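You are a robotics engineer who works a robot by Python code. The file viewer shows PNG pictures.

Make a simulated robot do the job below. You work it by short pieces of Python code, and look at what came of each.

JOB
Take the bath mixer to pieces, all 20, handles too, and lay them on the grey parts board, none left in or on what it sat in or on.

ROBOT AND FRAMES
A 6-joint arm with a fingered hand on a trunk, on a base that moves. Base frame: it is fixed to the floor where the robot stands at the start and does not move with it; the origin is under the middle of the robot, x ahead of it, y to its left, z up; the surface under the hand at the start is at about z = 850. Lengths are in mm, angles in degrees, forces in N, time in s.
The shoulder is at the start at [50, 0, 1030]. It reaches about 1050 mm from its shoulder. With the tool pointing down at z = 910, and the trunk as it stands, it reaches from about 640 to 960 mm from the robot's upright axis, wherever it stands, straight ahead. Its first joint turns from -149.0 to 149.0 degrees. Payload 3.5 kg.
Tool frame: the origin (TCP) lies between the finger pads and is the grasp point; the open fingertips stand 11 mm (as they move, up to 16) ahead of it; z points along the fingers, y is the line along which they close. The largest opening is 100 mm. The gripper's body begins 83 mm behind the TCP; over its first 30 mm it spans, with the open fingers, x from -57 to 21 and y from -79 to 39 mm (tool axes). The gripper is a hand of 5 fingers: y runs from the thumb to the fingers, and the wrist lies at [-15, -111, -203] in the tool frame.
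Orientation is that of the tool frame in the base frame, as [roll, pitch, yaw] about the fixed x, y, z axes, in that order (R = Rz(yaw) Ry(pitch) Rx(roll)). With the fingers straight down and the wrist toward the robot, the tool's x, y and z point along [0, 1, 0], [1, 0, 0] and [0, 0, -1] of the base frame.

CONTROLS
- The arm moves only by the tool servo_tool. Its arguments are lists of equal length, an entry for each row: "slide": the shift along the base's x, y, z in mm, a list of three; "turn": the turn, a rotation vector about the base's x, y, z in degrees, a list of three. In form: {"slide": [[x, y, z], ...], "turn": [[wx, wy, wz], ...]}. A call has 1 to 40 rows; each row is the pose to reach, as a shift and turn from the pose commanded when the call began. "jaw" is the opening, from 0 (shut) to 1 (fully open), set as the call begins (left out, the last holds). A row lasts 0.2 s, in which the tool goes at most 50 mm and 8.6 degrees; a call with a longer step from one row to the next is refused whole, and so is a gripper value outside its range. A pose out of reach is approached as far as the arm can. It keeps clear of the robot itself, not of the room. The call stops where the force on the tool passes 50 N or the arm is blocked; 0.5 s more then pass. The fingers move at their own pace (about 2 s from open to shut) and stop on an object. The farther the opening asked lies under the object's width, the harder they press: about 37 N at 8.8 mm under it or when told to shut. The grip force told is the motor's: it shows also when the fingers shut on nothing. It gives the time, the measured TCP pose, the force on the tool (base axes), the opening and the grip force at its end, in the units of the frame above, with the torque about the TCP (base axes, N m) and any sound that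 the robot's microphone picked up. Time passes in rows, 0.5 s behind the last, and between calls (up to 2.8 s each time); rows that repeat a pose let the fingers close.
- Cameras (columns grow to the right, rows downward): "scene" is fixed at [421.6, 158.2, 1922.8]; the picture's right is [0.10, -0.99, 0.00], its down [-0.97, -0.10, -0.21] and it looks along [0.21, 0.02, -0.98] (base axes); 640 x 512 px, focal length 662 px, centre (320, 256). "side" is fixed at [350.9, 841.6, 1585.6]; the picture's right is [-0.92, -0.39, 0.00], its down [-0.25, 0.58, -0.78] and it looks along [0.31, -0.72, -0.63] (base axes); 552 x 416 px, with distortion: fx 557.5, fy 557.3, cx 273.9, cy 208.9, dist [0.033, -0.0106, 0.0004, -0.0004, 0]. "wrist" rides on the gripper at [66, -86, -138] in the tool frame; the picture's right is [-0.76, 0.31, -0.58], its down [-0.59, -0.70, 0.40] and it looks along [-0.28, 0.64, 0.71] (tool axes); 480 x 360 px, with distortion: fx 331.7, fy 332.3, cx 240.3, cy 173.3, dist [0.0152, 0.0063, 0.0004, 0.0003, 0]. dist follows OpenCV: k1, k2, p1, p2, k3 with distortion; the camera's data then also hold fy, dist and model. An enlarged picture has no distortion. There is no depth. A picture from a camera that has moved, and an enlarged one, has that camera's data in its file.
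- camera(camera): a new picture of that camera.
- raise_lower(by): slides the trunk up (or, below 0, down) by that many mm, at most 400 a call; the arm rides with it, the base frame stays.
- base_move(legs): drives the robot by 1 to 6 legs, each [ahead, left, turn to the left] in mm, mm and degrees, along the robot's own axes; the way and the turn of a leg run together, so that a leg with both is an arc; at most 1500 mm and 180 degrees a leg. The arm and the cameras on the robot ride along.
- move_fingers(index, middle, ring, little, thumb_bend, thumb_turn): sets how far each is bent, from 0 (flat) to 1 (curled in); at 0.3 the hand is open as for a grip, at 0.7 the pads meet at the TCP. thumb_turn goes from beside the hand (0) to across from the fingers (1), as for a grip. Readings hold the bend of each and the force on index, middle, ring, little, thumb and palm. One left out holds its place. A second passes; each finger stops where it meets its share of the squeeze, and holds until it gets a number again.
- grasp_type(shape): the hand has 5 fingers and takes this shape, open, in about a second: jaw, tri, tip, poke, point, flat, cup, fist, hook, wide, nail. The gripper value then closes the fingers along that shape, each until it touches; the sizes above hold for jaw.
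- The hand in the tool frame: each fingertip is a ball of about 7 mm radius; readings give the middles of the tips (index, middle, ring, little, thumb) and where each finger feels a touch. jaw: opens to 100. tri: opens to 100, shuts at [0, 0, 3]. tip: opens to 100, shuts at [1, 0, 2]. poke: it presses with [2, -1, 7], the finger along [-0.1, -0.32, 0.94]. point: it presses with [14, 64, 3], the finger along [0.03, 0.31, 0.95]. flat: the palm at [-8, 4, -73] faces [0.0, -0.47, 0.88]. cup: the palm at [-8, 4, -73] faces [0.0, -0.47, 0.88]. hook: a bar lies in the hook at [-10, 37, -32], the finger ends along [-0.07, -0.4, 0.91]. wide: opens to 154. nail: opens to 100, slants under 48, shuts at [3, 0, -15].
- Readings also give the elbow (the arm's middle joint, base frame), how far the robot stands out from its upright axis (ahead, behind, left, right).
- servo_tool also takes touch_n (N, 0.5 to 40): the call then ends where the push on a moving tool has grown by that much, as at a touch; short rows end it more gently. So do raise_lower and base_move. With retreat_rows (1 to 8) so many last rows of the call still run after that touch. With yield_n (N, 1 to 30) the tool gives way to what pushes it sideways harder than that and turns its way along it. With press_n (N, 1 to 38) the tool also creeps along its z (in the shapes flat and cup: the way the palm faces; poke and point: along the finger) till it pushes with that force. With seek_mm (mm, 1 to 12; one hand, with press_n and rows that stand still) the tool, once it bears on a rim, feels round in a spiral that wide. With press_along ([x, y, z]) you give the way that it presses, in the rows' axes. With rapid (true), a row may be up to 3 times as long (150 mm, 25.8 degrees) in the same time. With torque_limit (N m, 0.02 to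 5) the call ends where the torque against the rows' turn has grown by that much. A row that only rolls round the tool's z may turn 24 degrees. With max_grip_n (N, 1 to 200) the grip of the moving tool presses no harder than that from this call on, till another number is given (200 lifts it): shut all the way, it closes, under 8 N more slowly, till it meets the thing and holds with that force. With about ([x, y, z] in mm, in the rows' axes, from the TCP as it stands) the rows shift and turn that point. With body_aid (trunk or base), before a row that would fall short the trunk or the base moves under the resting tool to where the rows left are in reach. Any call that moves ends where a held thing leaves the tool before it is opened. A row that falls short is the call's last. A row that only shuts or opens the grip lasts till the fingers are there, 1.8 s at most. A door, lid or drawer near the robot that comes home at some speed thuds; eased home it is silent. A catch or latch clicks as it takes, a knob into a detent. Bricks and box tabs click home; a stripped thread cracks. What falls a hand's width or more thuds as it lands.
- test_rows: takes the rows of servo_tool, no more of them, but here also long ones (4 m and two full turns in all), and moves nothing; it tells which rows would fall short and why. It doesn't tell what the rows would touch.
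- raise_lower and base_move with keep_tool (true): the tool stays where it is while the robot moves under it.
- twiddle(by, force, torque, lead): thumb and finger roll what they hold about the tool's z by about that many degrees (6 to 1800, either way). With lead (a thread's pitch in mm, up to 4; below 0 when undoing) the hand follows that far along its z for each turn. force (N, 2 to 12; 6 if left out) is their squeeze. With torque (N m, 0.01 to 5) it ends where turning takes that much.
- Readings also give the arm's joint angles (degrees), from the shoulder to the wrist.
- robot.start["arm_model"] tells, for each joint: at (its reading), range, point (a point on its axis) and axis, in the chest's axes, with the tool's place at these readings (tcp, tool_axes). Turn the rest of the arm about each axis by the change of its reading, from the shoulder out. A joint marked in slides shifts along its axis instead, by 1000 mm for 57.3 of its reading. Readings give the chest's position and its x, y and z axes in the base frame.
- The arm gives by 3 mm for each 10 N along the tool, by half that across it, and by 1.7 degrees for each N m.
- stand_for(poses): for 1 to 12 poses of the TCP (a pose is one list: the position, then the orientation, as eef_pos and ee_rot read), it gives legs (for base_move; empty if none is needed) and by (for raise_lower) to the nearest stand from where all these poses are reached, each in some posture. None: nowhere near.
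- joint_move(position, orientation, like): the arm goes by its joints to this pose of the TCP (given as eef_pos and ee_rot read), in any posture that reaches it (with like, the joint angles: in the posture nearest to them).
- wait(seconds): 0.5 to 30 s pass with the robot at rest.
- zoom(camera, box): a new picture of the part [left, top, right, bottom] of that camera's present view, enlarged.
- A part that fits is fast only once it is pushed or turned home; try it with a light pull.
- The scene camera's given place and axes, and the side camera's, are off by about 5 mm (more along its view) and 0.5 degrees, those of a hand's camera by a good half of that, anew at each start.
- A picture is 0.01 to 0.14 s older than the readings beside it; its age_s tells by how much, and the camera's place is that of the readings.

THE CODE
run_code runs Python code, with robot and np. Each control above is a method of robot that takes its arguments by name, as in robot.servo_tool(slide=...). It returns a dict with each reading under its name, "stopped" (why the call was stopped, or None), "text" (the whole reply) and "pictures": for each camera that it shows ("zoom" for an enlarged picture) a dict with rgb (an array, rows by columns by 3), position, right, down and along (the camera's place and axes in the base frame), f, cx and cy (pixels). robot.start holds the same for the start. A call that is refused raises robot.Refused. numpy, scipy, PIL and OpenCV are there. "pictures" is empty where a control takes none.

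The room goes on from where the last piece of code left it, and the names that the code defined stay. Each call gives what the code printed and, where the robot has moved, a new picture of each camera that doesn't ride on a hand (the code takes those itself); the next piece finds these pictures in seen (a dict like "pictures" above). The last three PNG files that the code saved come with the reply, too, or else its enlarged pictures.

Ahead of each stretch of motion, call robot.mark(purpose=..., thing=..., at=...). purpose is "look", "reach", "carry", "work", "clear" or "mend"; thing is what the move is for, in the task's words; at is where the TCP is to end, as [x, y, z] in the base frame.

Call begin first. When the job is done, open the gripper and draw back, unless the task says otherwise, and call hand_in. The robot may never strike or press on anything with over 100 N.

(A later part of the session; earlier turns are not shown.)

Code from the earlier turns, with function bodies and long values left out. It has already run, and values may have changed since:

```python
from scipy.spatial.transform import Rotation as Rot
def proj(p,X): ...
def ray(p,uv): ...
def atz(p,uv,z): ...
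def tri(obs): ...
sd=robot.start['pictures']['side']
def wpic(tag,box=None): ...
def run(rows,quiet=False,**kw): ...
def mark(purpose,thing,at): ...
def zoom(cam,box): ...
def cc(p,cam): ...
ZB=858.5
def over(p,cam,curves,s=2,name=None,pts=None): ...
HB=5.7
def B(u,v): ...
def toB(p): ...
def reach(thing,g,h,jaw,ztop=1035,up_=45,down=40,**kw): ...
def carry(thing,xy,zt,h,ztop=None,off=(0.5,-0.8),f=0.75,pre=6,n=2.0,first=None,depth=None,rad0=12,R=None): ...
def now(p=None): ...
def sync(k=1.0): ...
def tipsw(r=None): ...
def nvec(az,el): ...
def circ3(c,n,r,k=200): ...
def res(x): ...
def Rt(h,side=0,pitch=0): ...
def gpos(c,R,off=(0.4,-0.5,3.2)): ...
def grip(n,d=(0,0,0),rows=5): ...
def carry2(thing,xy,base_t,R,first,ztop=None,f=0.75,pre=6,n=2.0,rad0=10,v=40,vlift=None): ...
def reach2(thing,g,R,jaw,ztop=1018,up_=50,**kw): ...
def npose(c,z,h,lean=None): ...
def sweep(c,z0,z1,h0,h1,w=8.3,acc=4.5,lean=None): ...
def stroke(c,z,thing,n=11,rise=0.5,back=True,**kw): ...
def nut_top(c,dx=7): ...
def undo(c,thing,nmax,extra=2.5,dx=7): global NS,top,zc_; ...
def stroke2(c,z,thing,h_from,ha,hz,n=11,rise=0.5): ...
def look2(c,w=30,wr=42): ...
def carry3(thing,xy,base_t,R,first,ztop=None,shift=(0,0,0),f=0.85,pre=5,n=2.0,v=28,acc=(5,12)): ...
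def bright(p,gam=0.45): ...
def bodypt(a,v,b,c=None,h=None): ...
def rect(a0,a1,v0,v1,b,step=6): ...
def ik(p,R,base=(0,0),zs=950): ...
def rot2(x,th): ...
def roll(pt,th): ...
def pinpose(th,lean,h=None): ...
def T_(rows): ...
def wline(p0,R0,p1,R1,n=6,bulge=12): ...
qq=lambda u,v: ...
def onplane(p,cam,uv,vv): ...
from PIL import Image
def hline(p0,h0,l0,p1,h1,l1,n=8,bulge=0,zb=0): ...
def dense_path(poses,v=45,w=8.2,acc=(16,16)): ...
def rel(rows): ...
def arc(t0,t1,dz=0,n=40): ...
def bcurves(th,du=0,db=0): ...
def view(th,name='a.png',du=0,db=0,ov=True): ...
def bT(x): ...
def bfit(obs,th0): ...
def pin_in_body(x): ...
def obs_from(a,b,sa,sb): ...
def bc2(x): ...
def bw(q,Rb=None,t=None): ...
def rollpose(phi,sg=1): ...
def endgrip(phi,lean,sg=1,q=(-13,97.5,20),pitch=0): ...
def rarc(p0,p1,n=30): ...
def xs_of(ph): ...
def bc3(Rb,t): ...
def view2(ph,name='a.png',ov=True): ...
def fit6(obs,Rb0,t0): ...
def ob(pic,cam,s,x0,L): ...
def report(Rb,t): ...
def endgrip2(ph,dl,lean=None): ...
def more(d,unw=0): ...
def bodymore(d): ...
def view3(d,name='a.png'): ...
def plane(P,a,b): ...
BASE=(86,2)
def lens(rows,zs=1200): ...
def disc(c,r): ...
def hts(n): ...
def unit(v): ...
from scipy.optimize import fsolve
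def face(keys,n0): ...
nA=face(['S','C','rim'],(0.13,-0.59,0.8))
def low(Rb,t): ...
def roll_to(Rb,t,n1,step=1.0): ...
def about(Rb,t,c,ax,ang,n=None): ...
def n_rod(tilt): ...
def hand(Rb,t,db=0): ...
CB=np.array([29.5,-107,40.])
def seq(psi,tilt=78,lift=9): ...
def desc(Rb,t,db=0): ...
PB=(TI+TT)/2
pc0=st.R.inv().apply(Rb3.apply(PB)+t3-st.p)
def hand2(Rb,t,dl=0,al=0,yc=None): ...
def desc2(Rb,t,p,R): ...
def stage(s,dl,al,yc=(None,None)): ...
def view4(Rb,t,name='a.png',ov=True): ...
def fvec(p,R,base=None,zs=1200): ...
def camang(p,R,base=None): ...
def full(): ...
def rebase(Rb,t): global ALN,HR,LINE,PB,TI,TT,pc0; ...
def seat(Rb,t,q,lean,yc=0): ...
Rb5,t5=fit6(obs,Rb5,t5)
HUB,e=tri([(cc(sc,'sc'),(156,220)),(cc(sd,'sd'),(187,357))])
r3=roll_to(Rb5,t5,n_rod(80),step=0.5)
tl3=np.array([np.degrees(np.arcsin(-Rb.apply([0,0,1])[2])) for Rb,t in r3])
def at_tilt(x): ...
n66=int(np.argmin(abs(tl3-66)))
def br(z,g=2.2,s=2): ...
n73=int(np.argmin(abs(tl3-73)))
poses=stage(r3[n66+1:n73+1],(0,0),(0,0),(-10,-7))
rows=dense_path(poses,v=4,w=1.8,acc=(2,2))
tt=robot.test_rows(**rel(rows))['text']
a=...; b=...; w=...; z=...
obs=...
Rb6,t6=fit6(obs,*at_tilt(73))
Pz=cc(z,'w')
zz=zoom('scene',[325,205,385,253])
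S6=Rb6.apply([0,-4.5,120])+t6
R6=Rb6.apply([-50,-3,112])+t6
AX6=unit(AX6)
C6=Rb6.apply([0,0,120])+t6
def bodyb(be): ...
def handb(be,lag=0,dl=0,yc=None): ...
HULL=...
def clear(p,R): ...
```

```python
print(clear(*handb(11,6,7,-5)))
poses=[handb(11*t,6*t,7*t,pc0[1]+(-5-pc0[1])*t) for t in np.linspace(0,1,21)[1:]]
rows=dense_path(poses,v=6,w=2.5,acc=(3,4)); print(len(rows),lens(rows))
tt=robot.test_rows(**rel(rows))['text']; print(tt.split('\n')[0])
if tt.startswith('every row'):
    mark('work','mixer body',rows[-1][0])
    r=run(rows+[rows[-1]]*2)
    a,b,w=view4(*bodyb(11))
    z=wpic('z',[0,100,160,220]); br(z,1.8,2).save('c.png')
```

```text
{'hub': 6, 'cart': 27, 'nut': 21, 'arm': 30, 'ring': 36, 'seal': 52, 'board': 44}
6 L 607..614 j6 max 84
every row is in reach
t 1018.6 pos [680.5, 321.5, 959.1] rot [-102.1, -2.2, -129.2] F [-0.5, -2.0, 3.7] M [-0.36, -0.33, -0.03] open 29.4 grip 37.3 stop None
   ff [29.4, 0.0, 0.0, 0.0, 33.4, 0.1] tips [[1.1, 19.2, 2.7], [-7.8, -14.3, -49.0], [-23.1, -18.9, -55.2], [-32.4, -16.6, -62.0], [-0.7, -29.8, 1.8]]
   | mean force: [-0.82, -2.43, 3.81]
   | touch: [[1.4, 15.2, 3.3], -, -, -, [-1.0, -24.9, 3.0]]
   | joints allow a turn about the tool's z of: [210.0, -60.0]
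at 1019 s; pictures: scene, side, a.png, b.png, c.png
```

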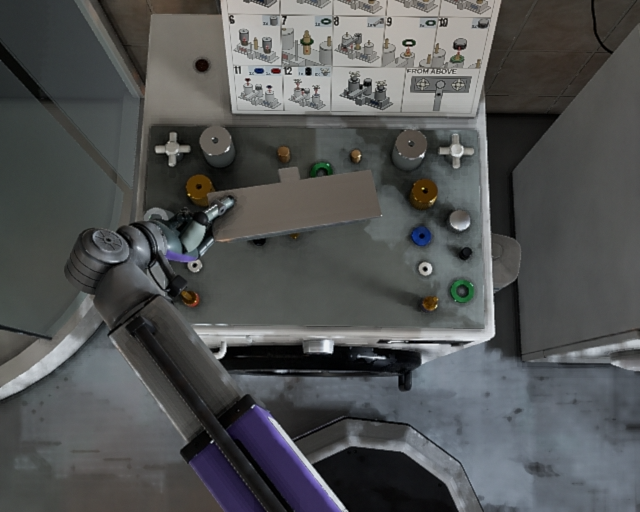

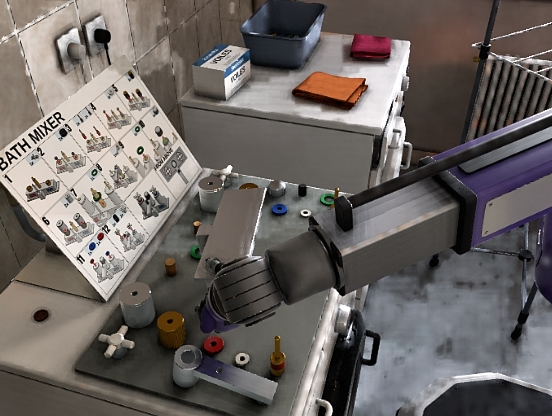

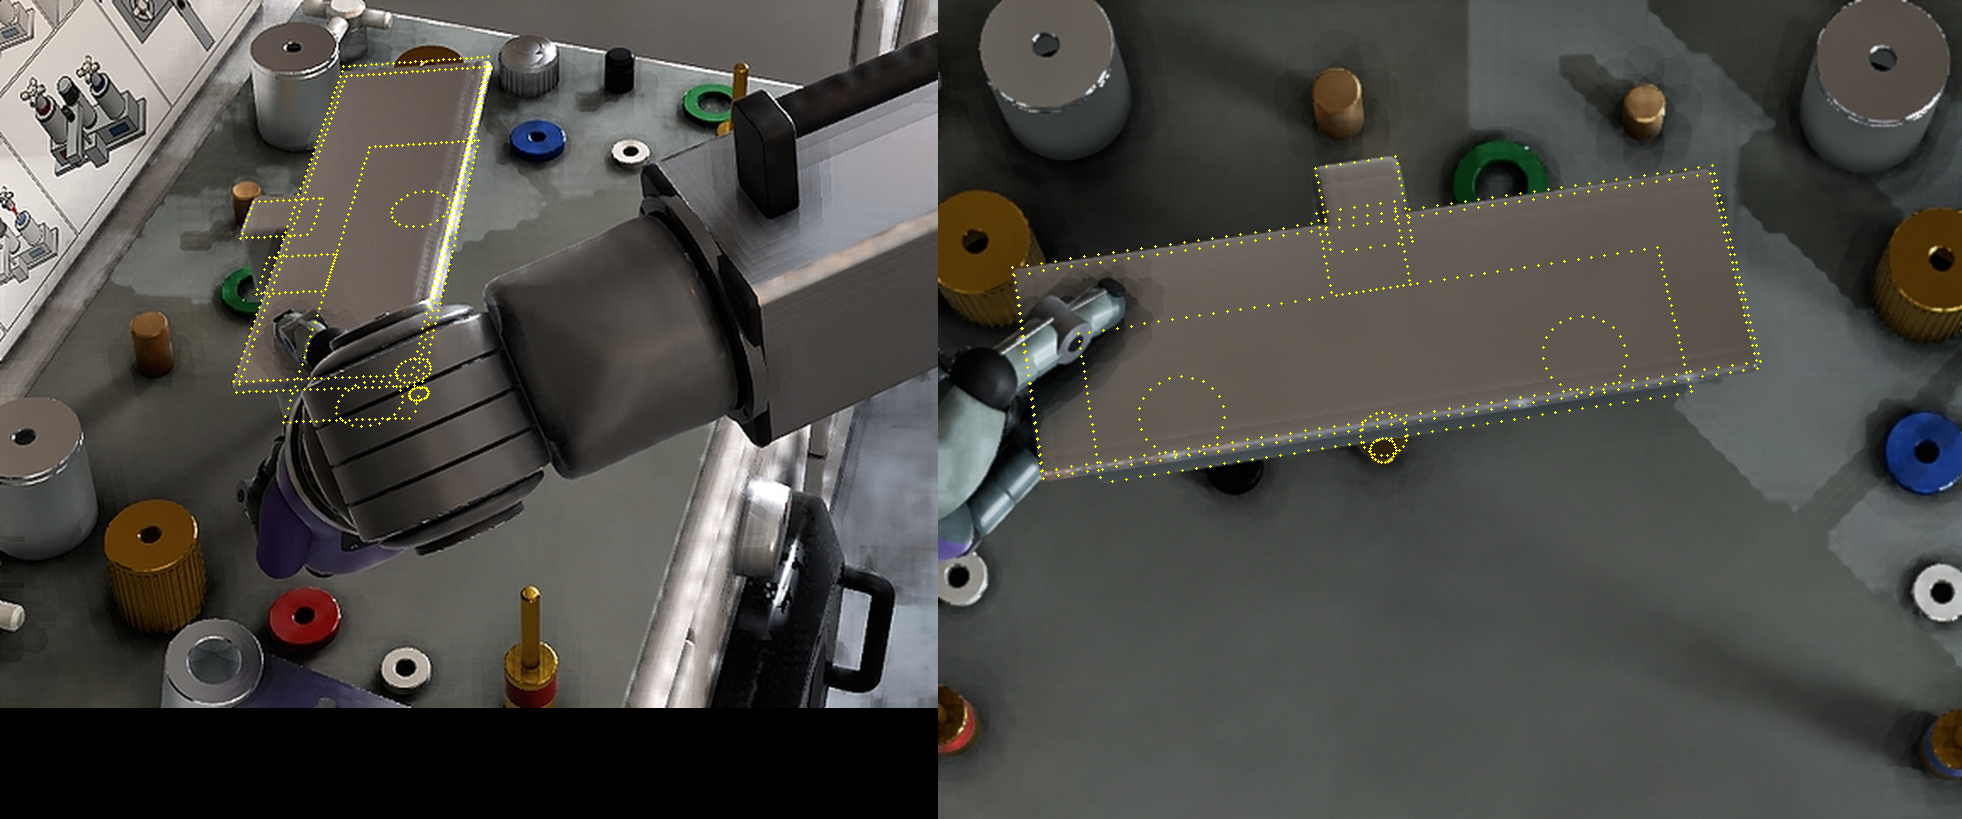

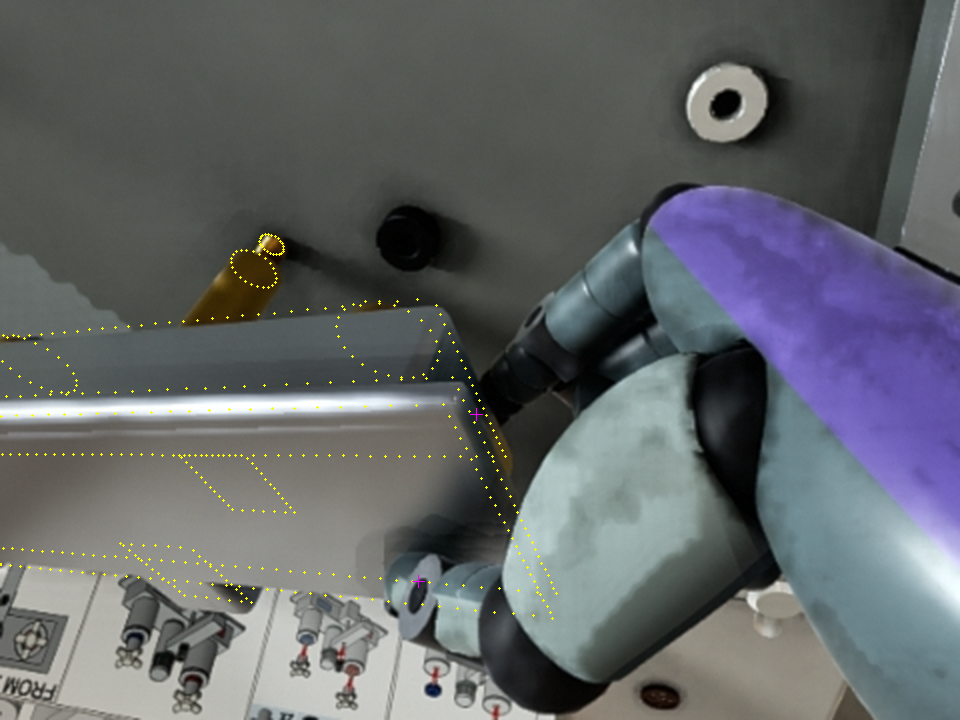

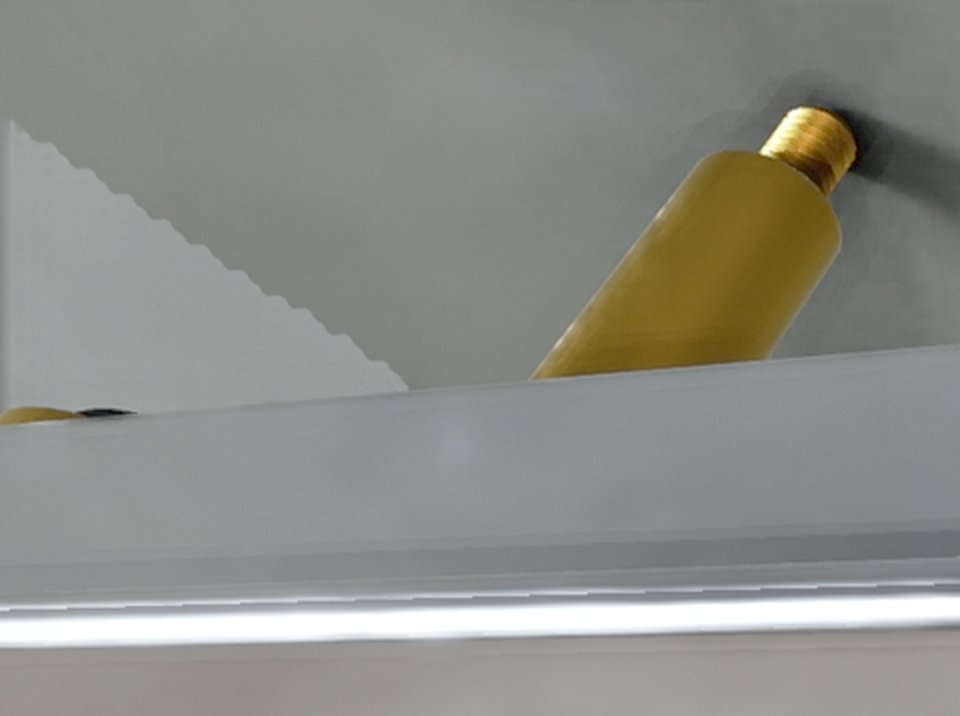

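```python
def sched(be):
    return handb(be,np.interp(be,[0,11],[0,6]),np.interp(be,[-19,0,11],[-14,-3,7]),np.interp(be,[-19,-12,0,11],[-11,-11,-8.8,-5]))
BEND=-18.6; print(bodyb(BEND)[0].inv().apply([0,0,-1]),hts(bodyb(BEND)[0].inv().apply([0,0,-1])))
poses=[sched(be) for be in np.linspace(11,BEND,40)[1:]]+[handb(BEND,0,-14,y) for y in np.linspace(-11,-1,8)[1:]]
print(min(camang(*q) for q in poses),min(clear(*q)['hub'] for q in poses),min(clear(*q)['nut'] for q in poses))
rows=dense_path(poses,v=7,w=2.8,acc=(3,1.2)); print(len(rows),lens(rows))
tt=robot.test_rows(**rel(rows))['text']; print(tt.split('\n')[0])
if tt.startswith('every row'):
    mark('work','mixer body',rows[-1][0])
    r=run(rows)
    a,b,w=view4(*bodyb(BEND))
    z=wpic('z',[20,120,180,240]); br(z,1.8,2).save('c.png')
```

```text
[-0.14 -0.55  0.82] {'S': np.float64(101.25742835956117), 'rod': np.float64(100.68331464522821), 'rim': np.float64(98.6622966887273), 'C': np.float64(87.91440525335099), 'C2': np.float64(96.13549131725793)}
39.62171836596146 6 16
17 L 608..630 j6 max 91
would fall short: row 6, 7, 8, 9, 10, 11, 12, 13, 14, 15, 16, 17 (row 6: the arm would meet the robot's body; short by 5.0 mm and 3.0 degrees; no clear posture reaches the last pose from here; it does with the base 0.0 mm ahead and 100.0 to the left; it does with the tool turned by [12.0, 1.0, 9.0] degrees about the base axes; with body_aid the robot looks for a place from which the rows are in reach)
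at 1019 s; pictures: scene, side
```

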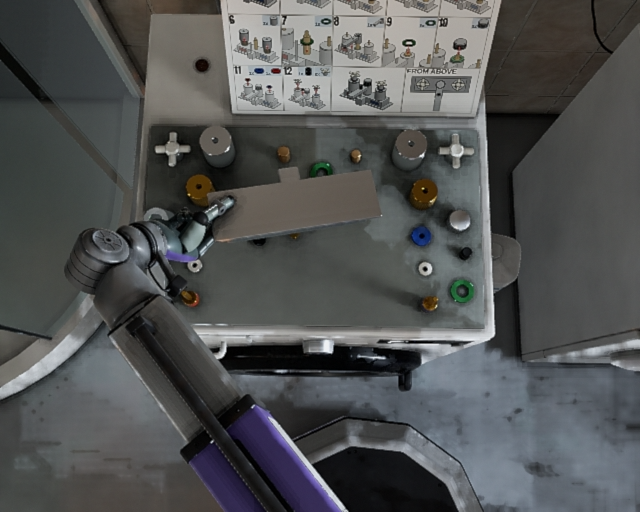

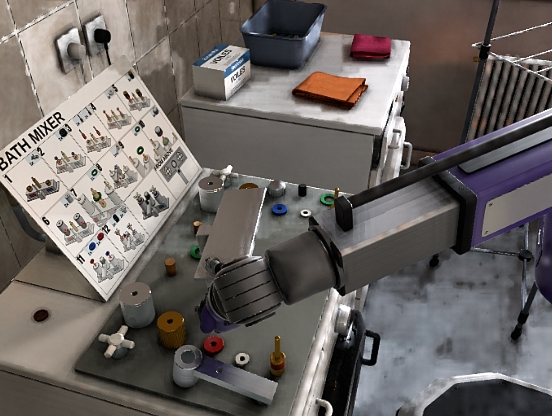

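```python
def sched(be):
    return handb(be,np.interp(be,[0,11],[0,6]),np.interp(be,[-19,0,11],[-6,1,7]),np.interp(be,[-19,-12,0,11],[-11,-11,-8.8,-5]))
BEND=-19.6
poses=[sched(be) for be in np.linspace(11,BEND,40)[1:]]+[handb(BEND,0,-6,y) for y in np.linspace(-11,-1,8)[1:]]
print(min(camang(*q) for q in poses),min(clear(*q)['hub'] for q in poses),min(clear(*q)['nut'] for q in poses))
rows=dense_path(poses,v=7,w=2.8,acc=(3,1.2)); print(len(rows),lens(rows))
tt=robot.test_rows(**rel(rows))['text']; print(tt.split('\n')[0])
if tt.startswith('every row'):
    mark('work','mixer body',rows[-1][0])
    r=run(rows)
    a,b,w=view4(*bodyb(BEND))
    z=wpic('z',[20,120,180,240]); br(z,1.8,2).save('c.png')
```

```text
47.186586760827026 6 18
16 L 600..610 j6 max 85
every row is in reach
t 1022.3 pos [703.0, 260.4, 993.6] rot [-124.9, 3.9, -141.6] F [-2.0, 0.1, 0.7] M [0.17, 0.16, 0.09] open 29.1 grip 36.3 stop None
   ff [30.4, 0.0, 0.0, 0.0, 26.0, 0.1] tips [[0.3, 19.4, 2.5], [-7.8, -14.3, -49.0], [-23.1, -18.9, -55.2], [-32.4, -16.6, -62.0], [-0.8, -29.5, 3.0]]
   | touch: [[0.3, 16.0, 3.3], -, -, -, [0.1, -23.9, 2.9]]
   | joints allow a turn about the tool's z of: [210.0, -60.0]
at 1022 s; pictures: scene, side, a.png, b.png, c.png
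```

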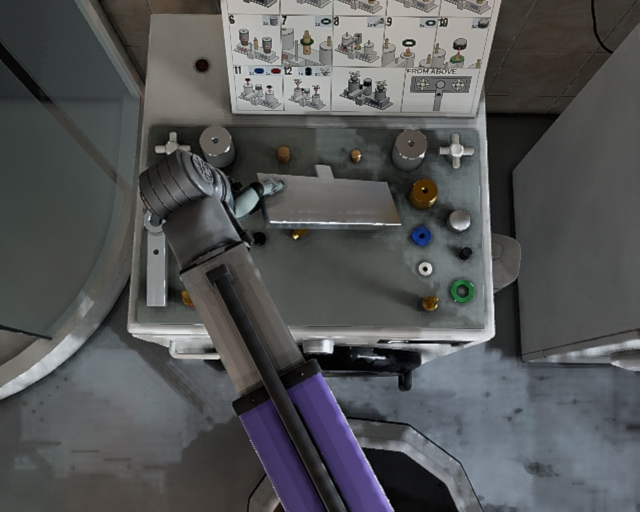

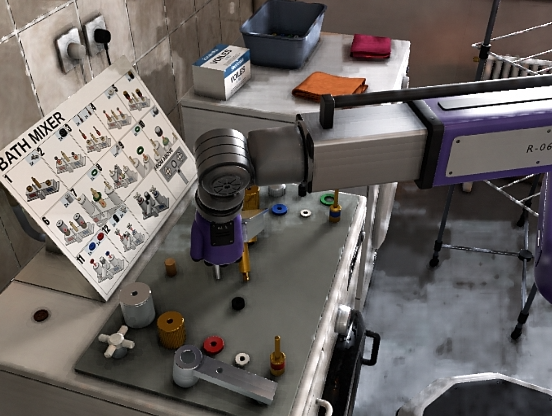

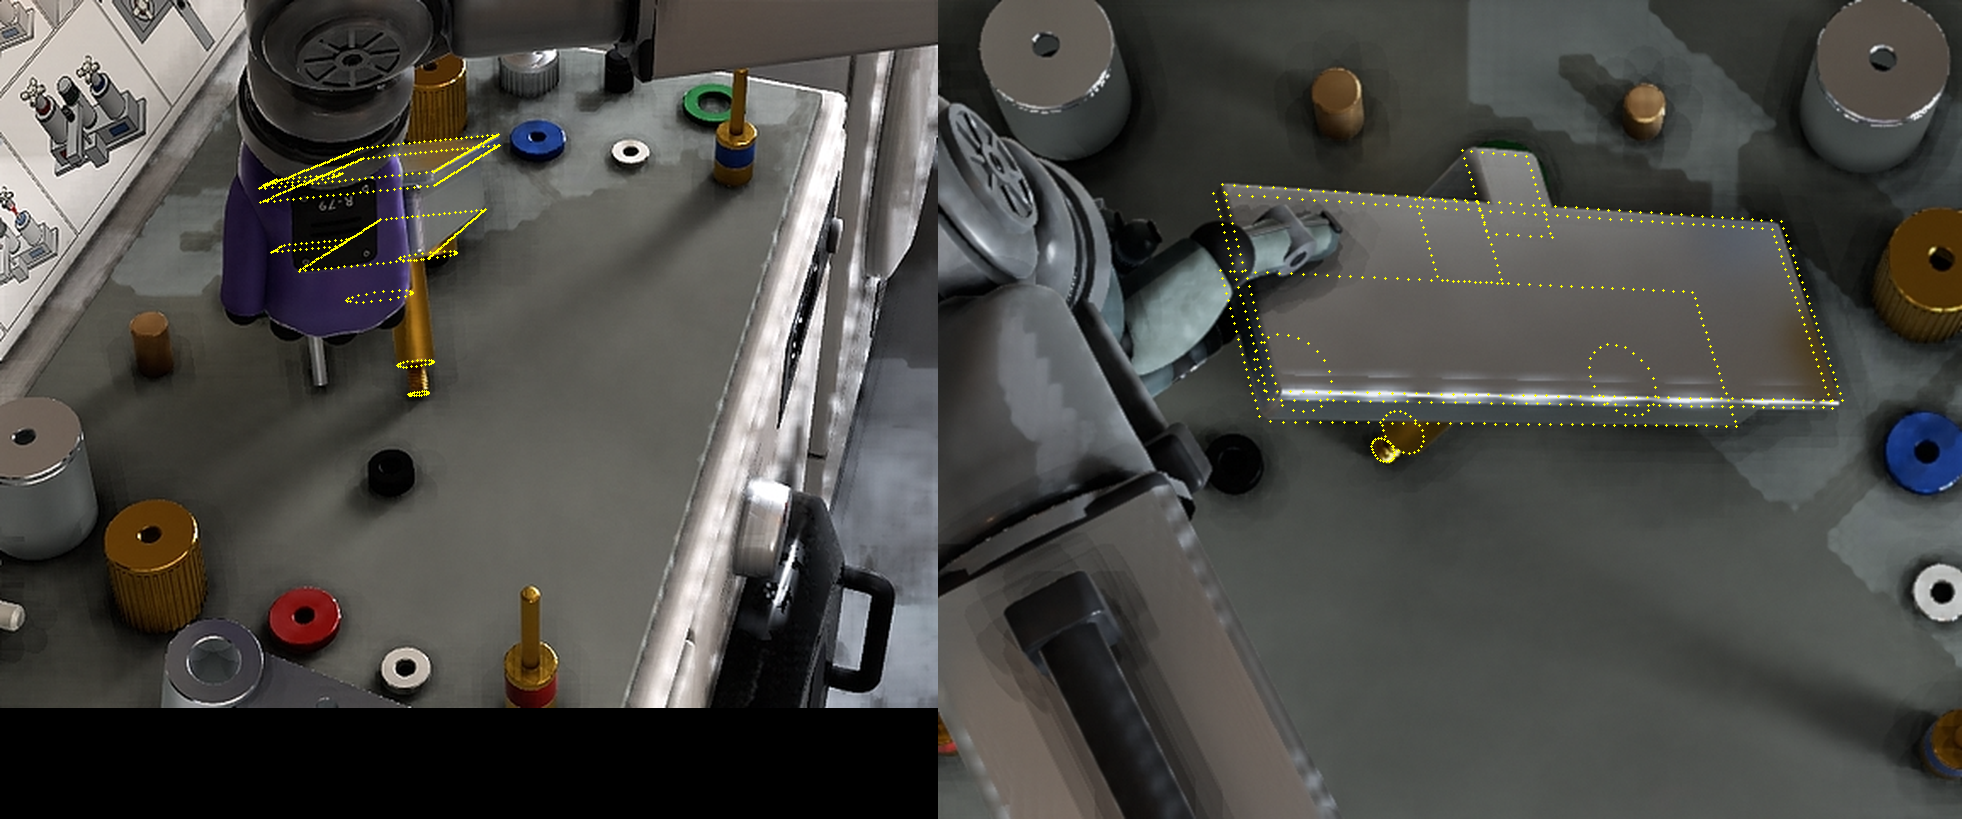

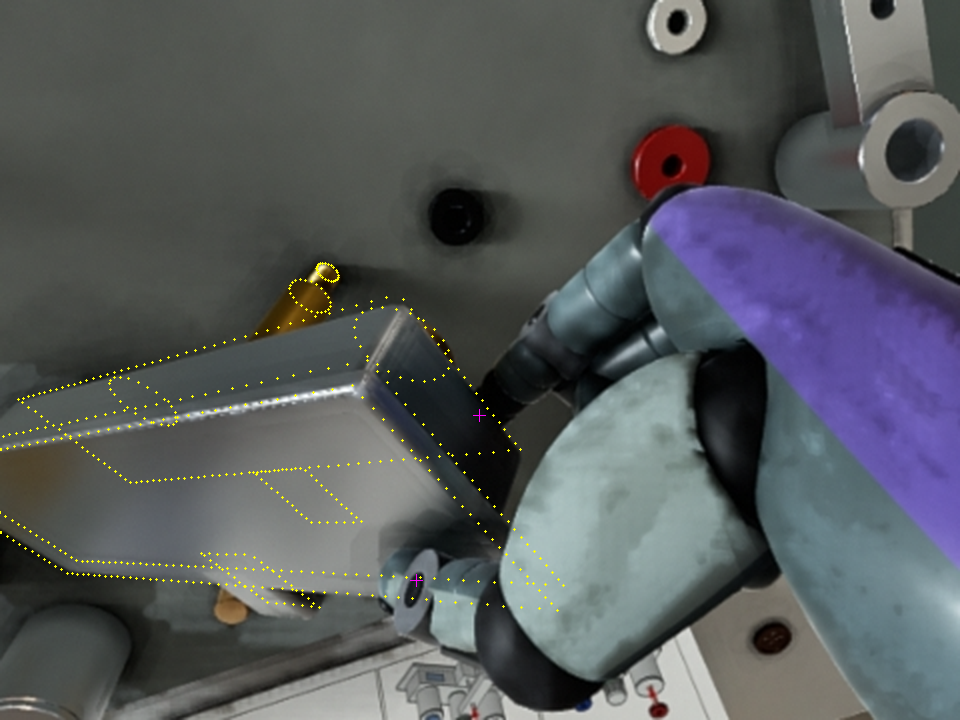

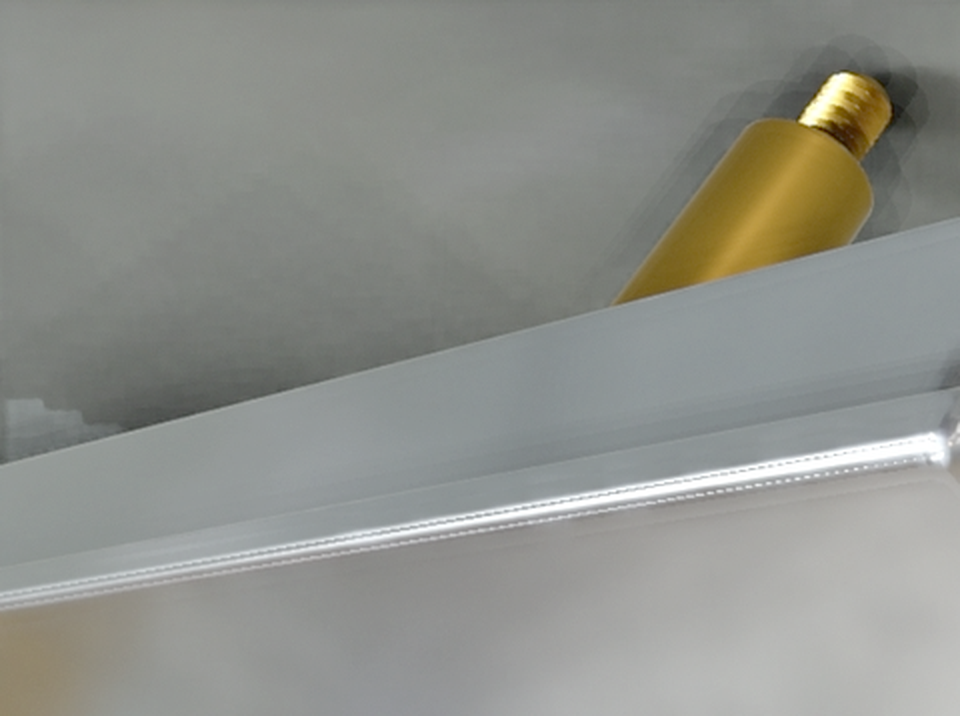

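```python
c=Rb5.apply([0,-75,59])+t5; u,v=proj(cc(sd,'sd'),c); print(u,v)
z=zoom('side',[u-30,v-26,u+30,v+19]); br(z,2.0,2).save('a.png')
im=over(z,'sd',[Rb5.apply(disc((0,-75,59),15.5))+t5,Rb5.apply(disc((0,-75,59),11.8))+t5],2,'b.png')
print('hot seal',tri([(cc(b,'sc'),((1236-938)/1.6,463/1.6)),(cc(a,'sd'),(391/1.7,466/1.7))]))
HS=tri([(cc(b,'sc'),((1236-938)/1.6,463/1.6)),(cc(a,'sd'),(391/1.7,466/1.7))])[0]; print(toB(HS))
```

```text
248.17960422785634 241.8088889945492
hot seal (array([665.78, 277.46, 867.96]), [0.7, 0.7])
[66.28 85.33]
at 1022 s; pictures: a.png, b.png
```

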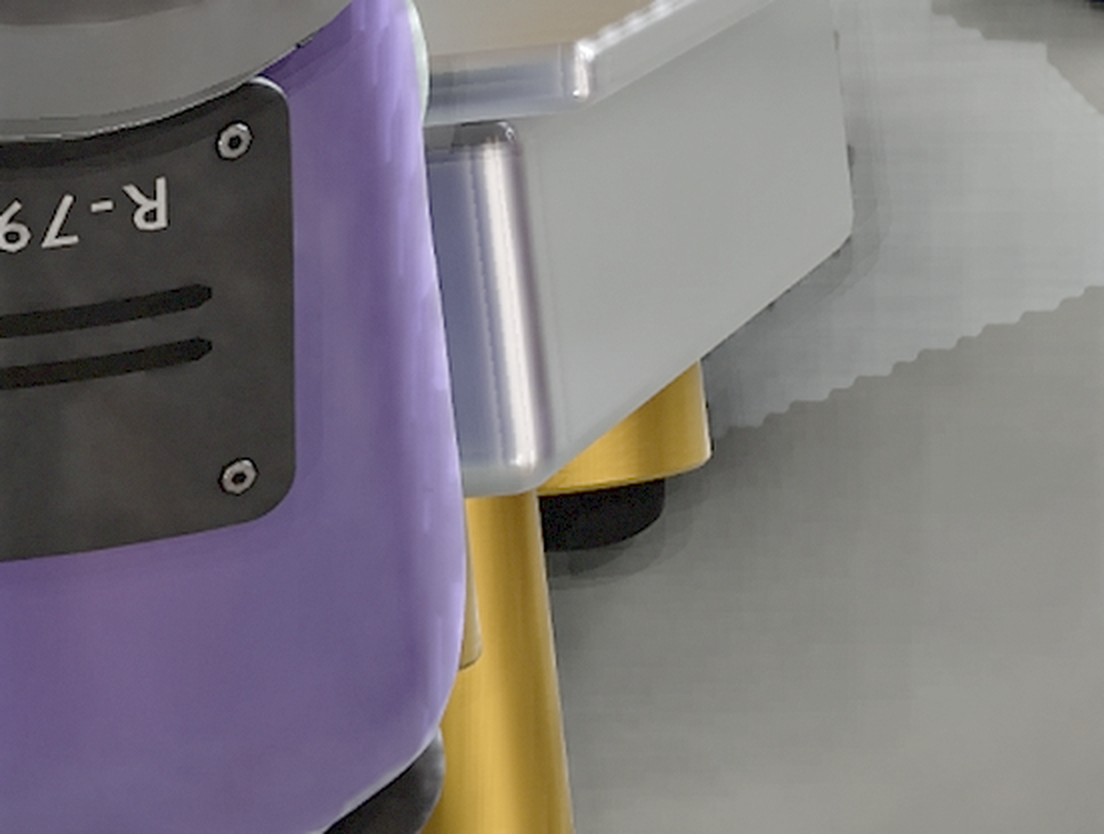

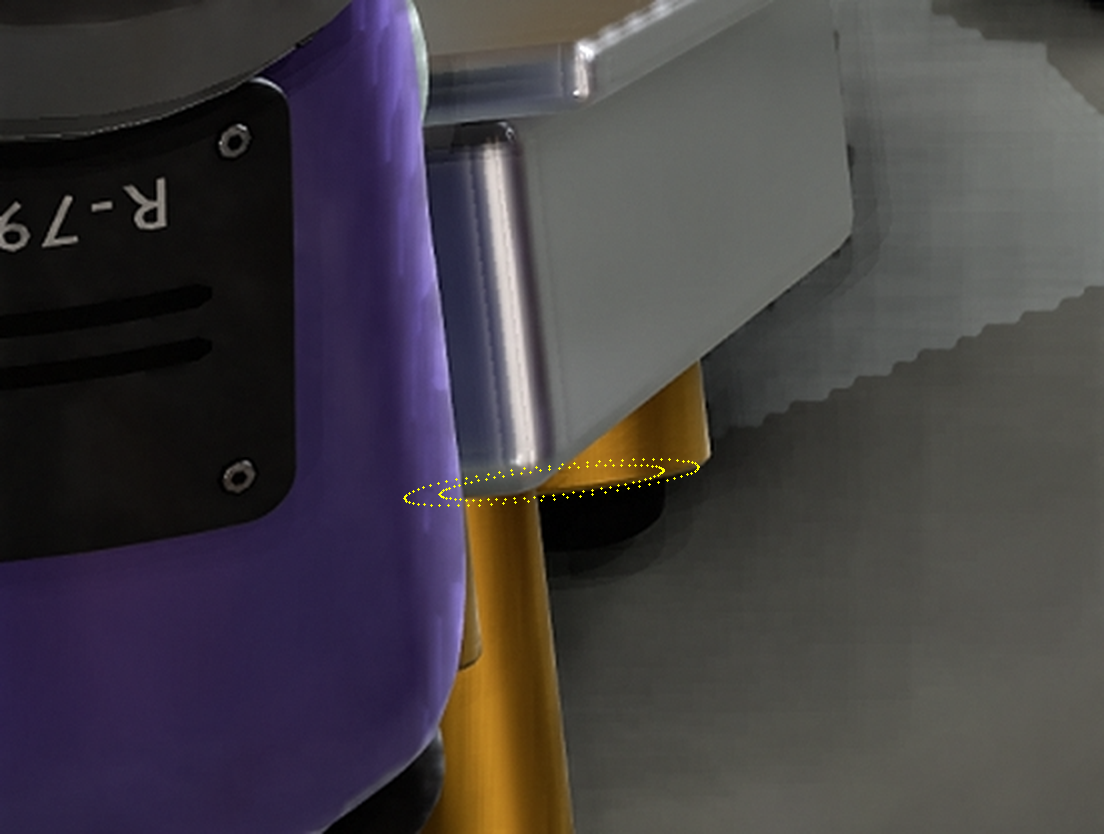

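```python
rebase(Rb5,t5)
def n_SC(tilt):
    f=lambda x:[hts(unit([x[0],x[1],1]))['S']-hts(unit([x[0],x[1],1]))['C'],np.degrees(np.arcsin(unit([x[0],x[1],1])[2]))-tilt]
    x=fsolve(f,[1/np.tan(np.radians(tilt))*0.85,-0.55]); return unit([x[0],x[1],1])
q1=roll_to(Rb5,t5,nA); q2=roll_to(*q1[-1],n_SC(49)); q3=roll_to(*q2[-1],n_SC(36))
def withyaw(s,y0,y1):
    out=[]
    for i,(Rb,t) in enumerate(s):
        C=Rb.apply(CB)+t; Q=Rot.from_euler('z',y0+(y1-y0)*(i+1)/len(s),degrees=True); out.append((Q*Rb,C+Q.apply(t-C)))
    return out
q4=roll_to(*q3[-1],n_SC(16.5))
def heading(Rb): vv=Rb.apply([0,1,0]); return np.degrees(np.arctan2(vv[1],vv[0]))-HB-90
print('yaw at end without turning',heading(q4[-1][0]),len(q1),len(q2),len(q3),len(q4))
YB=21-heading(q4[-1][0])
q3y=withyaw(q3,0,YB*0.9); q4y=withyaw(q4,YB*0.9,YB)
Rb,t=q4y[-1]; print('seal in body',Rb.inv().apply(HS-t)); print(desc2(Rb,t,*hand2(Rb,t,-70,0,8)))
P1=stage(q1,(0,-22),(0,0),(pc0[1],-2)); P2=stage(q2,(-22,-32),(0,0),(-2,2)); P3_=stage(q3y,(-32,-60),(0,0),(2,10))
for s,ps in zip((q1,q2,q3y),(P1,P2,P3_)): print(desc2(*s[-1],*ps[-1]),'cam',int(min(camang(*q) for q in ps)))
rows=dense_path(P1+P2+P3_,v=8,w=3.2,acc=(3,3)); print(len(rows),lens(rows))
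tt=robot.test_rows(**rel(rows))['text']; print(tt.split('\n')[0])
```

```text
PB [-17.04 100.95  19.22] pc0 [-0.77 -2.61  3.13] align [-3.89  0.52  0.1 ] -z in body [0.35 0.94 0.  ]
yaw at end without turning 43.25774406760556 21 16 24 27
seal in body [ 0.26 80.02 89.32]
tilt 16 S([123, 21], 2) lb([95, -70], 20) ub([41, 70], 18) | knuckle([46, 138], 60) little([59, 109], 109) back([43, 128], 147) wrist([-101, 181], 238) ik[498. -12.  68.]
tilt 53 S([74, 27], 0) lb([99, -66], 7) ub([48, 47], 91) | knuckle([35, 120], 115) little([82, 139], 144) back([74, 159], 183) wrist([2, 145], 347) ik[556.   1.  84.] cam 44
tilt 49 S([73, 27], 0) lb([95, -66], 11) ub([24, 46], 81) | knuckle([11, 118], 109) little([55, 129], 146) back([43, 149], 184) wrist([-56, 142], 333) ik[504.  -1.  78.] cam 45
tilt 36 S([119, 22], 1) lb([103, -72], 17) ub([52, 64], 57) | knuckle([66, 130], 98) little([100, 105], 139) back([97, 123], 180) wrist([-11, 162], 318) ik[554.  -2.  83.] cam 52
27 L 506..598 j6 max 85
every row is in reach
at 1022 s; pictures: scene, side
```

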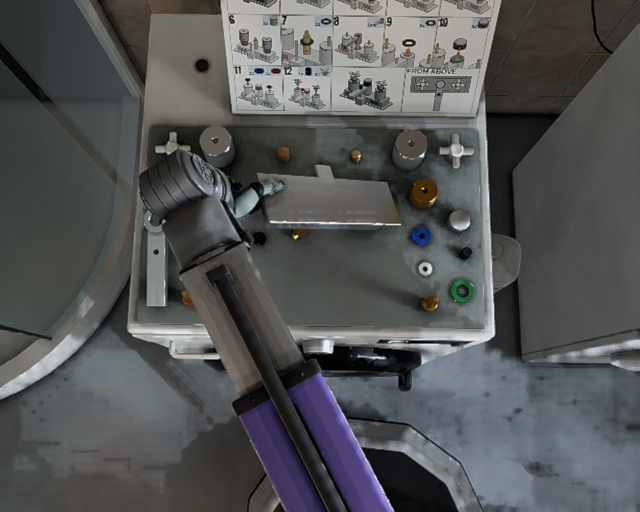

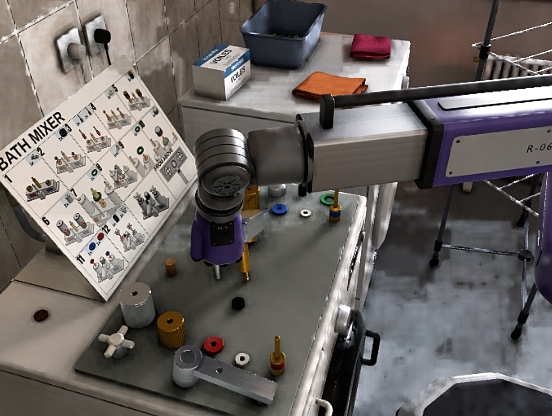

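```python
mark('work','mixer body',hand2(*q4y[-1],-70,0,8)[0])
r=run(rows)
a,b,w=view4(*q3y[-1])
```

```text
t 1028.0 pos [622.0, 259.8, 963.4] rot [-137.9, 25.5, 147.5] F [-1.4, 10.0, -11.4] M [0.03, -0.14, 0.11] open 33.8 grip 36.7 stop None
   ff [27.6, 0.0, 0.1, 0.0, 20.4, 0.0] tips [[-2.3, 32.1, 5.1], [-7.8, -14.3, -49.0], [-23.1, -18.9, -55.2], [-32.4, -16.6, -62.0], [7.3, -15.2, 0.5]]
   | touch: [[-0.8, 29.0, 2.6], -, -, -, [6.8, -10.3, 1.5]]
   | joints allow a turn about the tool's z of: [100.0, -30.0]
at 1028 s; pictures: scene, side, a.png, b.png
```

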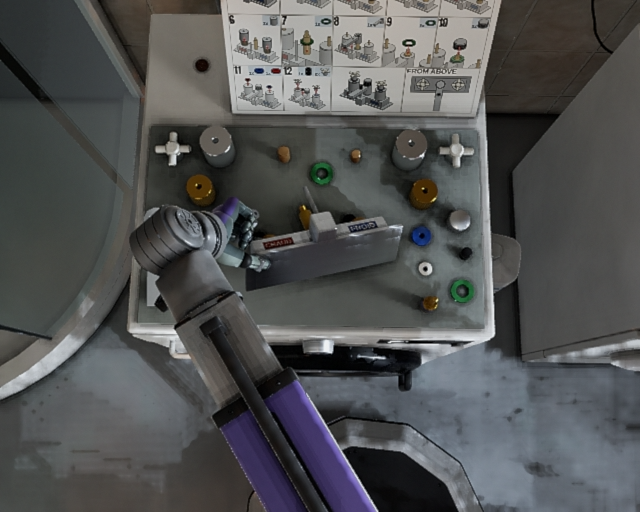

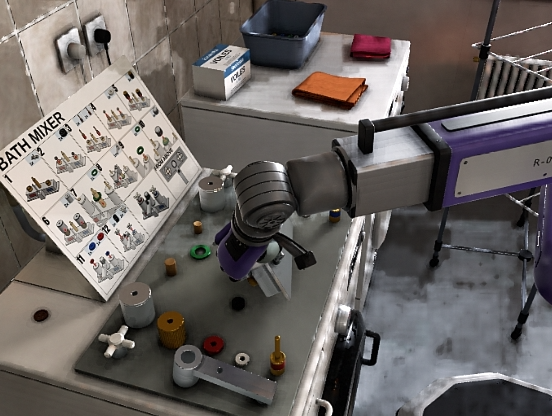

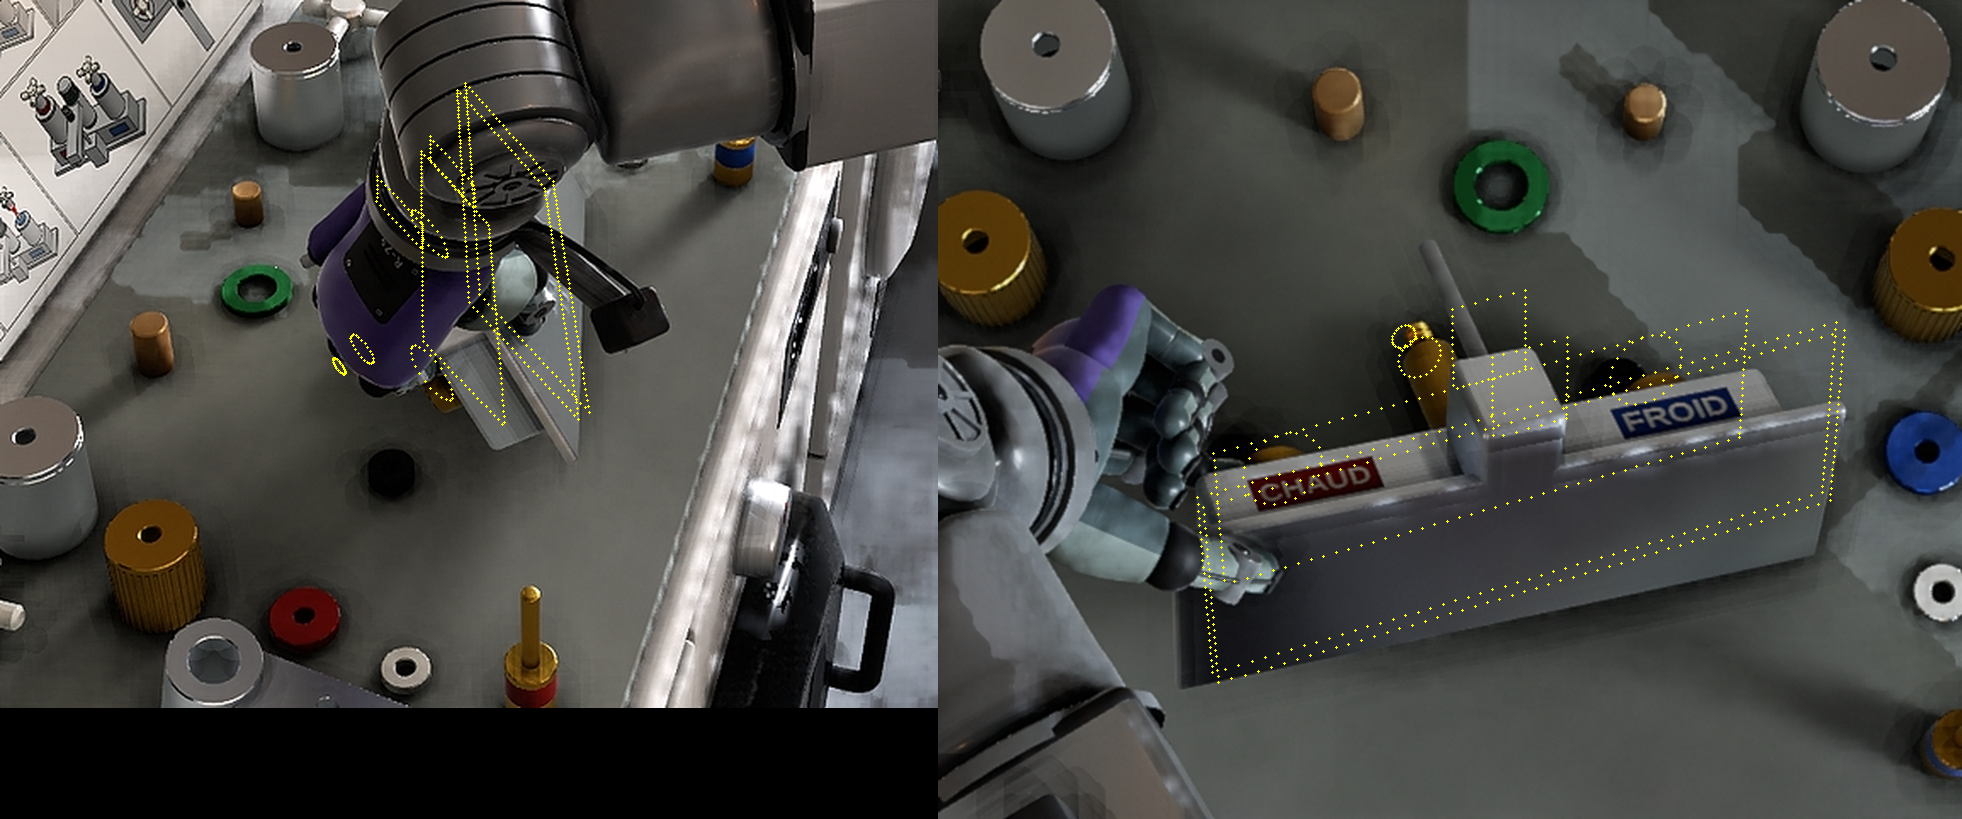

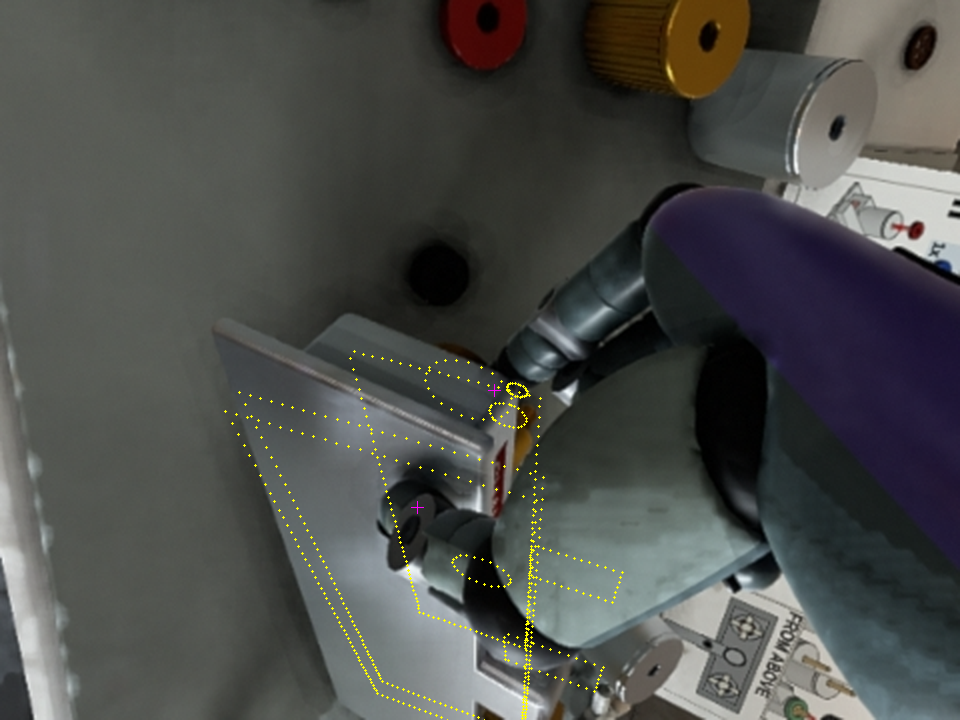

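```python
obs=ob(b,'sc',1.6,938,[((-39,-125,3),(1842,410)),((39,-125,2),(1814,554)),((39,125,2),(1180,686)),((-50,0,112),(1427,246)),((-64,-14.5,40),(1533,347)),((-64,14.5,40),(1457,361)),((-29.5,-107,40),(1758,370)),((-29.5,107,40),(1208,472))])+ob(a,'sd',1.7,0,[((39,125,3),(575,461)),((29.5,107,40),(494,447))])+ob(w,'w',2,0,[((39,125,3),(217,322)),((-39,125,3),(486,440)),((29.5,107,40),(347,315))])
Rb7,t7=fit6(obs,*q3y[-1]); report(Rb7,t7); print(heading(Rb7))
z=zoom('scene',[320,195,385,247]); im=over(z,'sc',[Rb7.apply(disc((0,-75,59),15.5))+t7],1.7); 
Image.fromarray((255*(np.array(im)/255.)**(1/2.0)).astype(np.uint8)).save('a.png')
```

```text
[ 1.8  0.  -0.   0.5 -0.6  0.1  1.3  0.2  0.2 -1.5 -0.4 -1.5  0.5 -0.7 -2.8 -0.1 -0.3  0.5  0.2  2.9 -0.3  0.3 -0.2  3.5 -0.2 -2.3]
tilt 27.3 up in body [-0.86  0.22 -0.46]
   S [119.3  16.9] 11.2
   C [  65.1 -108.1] -0.9
   platecorner [  36.7 -135.5] 2.6
   lowboss [ 87.6 -73.7] 22.8
   upboss [50.1 67.8] 55.5
   com [ 39.2 -15.5] 59.6
   rod [137.8  11. ] 57.9
  tips in body [array([-19.2,  93.3,  45.1]), array([-24.2,  99. ,  -2.7])] world [(array([44., 79.]), 82), (array([ 5., 69.]), 110)]
14.8582959415684
at 1028 s; pictures: a.png
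```

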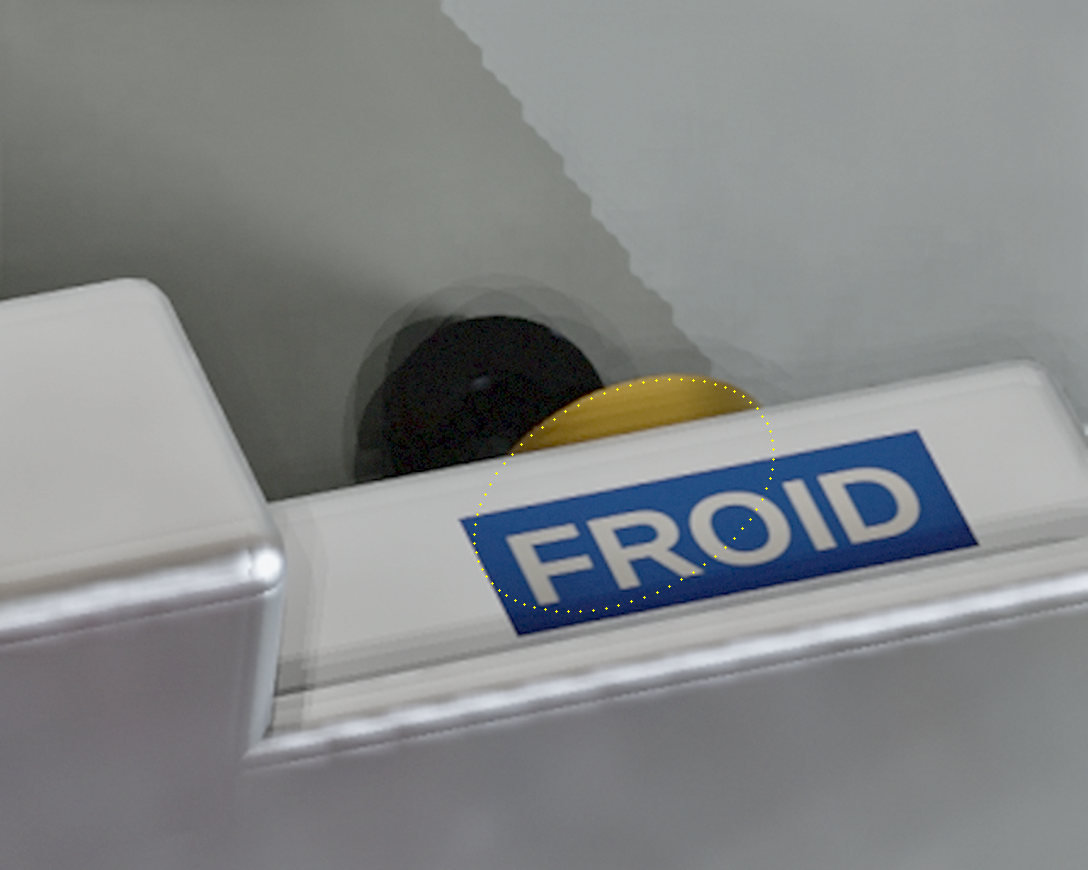

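```python
CS=atz(cc(z,'sc'),(497/1.7,425/1.7),ZB+11); print('cold seal',toB(CS))
rebase(Rb7,t7)
nS_=unit([np.cos(np.radians(15.8)),0,np.sin(np.radians(15.8))])
q5=roll_to(Rb7,t7,nS_); print(heading(q5[-1][0]))
CAMB=np.array([[66,-86,-138],[86,-86,-138],[76,-70,-120],[45,-90,-160],[20,-95,-170]])
for yw in (-4,0,3,6):
    s=withyaw(q5,0,yw); Rb,t=s[-1]; p,R=hand2(Rb,t,-8,0)
    print(yw,round(heading(Rb),1),'hot',np.round(Rb.inv().apply(HS-t),1),'cold',np.round(Rb.inv().apply(CS-t),1),desc2(Rb,t,p,R),clear(p,R),[(np.round(toB(q)).tolist(),round(q[2]-ZB)) for q in p+R.apply(CAMB[:3])])
```

```text
cold seal [ 97.85 -61.86]
PB [-21.73  96.15  21.21] pc0 [ 4.72 12.08  3.58] align [ 9.88 -9.42 -2.18] -z in body [-0.62  0.79  0.07]
16.208959125577195
-4 12.2 hot [ 8.1 81.8 77.7] cold [  6.7 -68.7  77. ] tilt 16 S([126, 14], 6) lb([84, -71], 22) ub([52, 75], 22) | knuckle([66, 139], 64) little([85, 113], 112) back([75, 133], 151) wrist([-55, 194], 258) ik[539.  -9.  76.] {'hub': 65, 'cart': 67, 'nut': 69, 'arm': 69, 'ring': 47, 'seal': 41, 'board': 39} [([-82.0, 204.0], 156), ([-92.0, 216.0], 144), ([-75.0, 201.0], 130)]
0 16.2 hot [ 4.5 78.4 90.3] cold [  6.  -71.7  79.5] tilt 16 S([117, 18], 6) lb([81, -70], 22) ub([40, 74], 22) | knuckle([48, 139], 64) little([70, 114], 112) back([58, 133], 151) wrist([-76, 185], 258) ik[517.  -9.  73.] {'hub': 74, 'cart': 50, 'nut': 84, 'arm': 68, 'ring': 55, 'seal': 45, 'board': 39} [([-103.0, 193.0], 156), ([-114.0, 204.0], 144), ([-96.0, 191.0], 130)]
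3 19.2 hot [ 1.9 75.3 99.5] cold [  5.5 -74.1  81.2] tilt 16 S([110, 21], 6) lb([79, -69], 22) ub([30, 72], 22) | knuckle([35, 138], 64) little([58, 114], 112) back([45, 133], 151) wrist([-91, 177], 258) ik[500. -10.  71.] {'hub': 84, 'cart': 39, 'nut': 94, 'arm': 70, 'ring': 64, 'seal': 50, 'board': 39} [([-119.0, 183.0], 156), ([-130.0, 194.0], 144), ([-112.0, 182.0], 130)]
6 22.2 hot [ -0.7  71.6 108.6] cold [  5.  -76.6  82.8] tilt 16 S([103, 23], 6) lb([77, -69], 22) ub([21, 70], 22) | knuckle([23, 136], 64) little([46, 113], 112) back([33, 131], 151) wrist([-106, 168], 258) ik[483. -10.  69.] {'hub': 94, 'cart': 29, 'nut': 105, 'arm': 75, 'ring': 74, 'seal': 55, 'board': 39} [([-134.0, 173.0], 156), ([-146.0, 184.0], 144), ([-127.0, 172.0], 130)]
at 1028 s; pictures: none, as the robot has not moved
```

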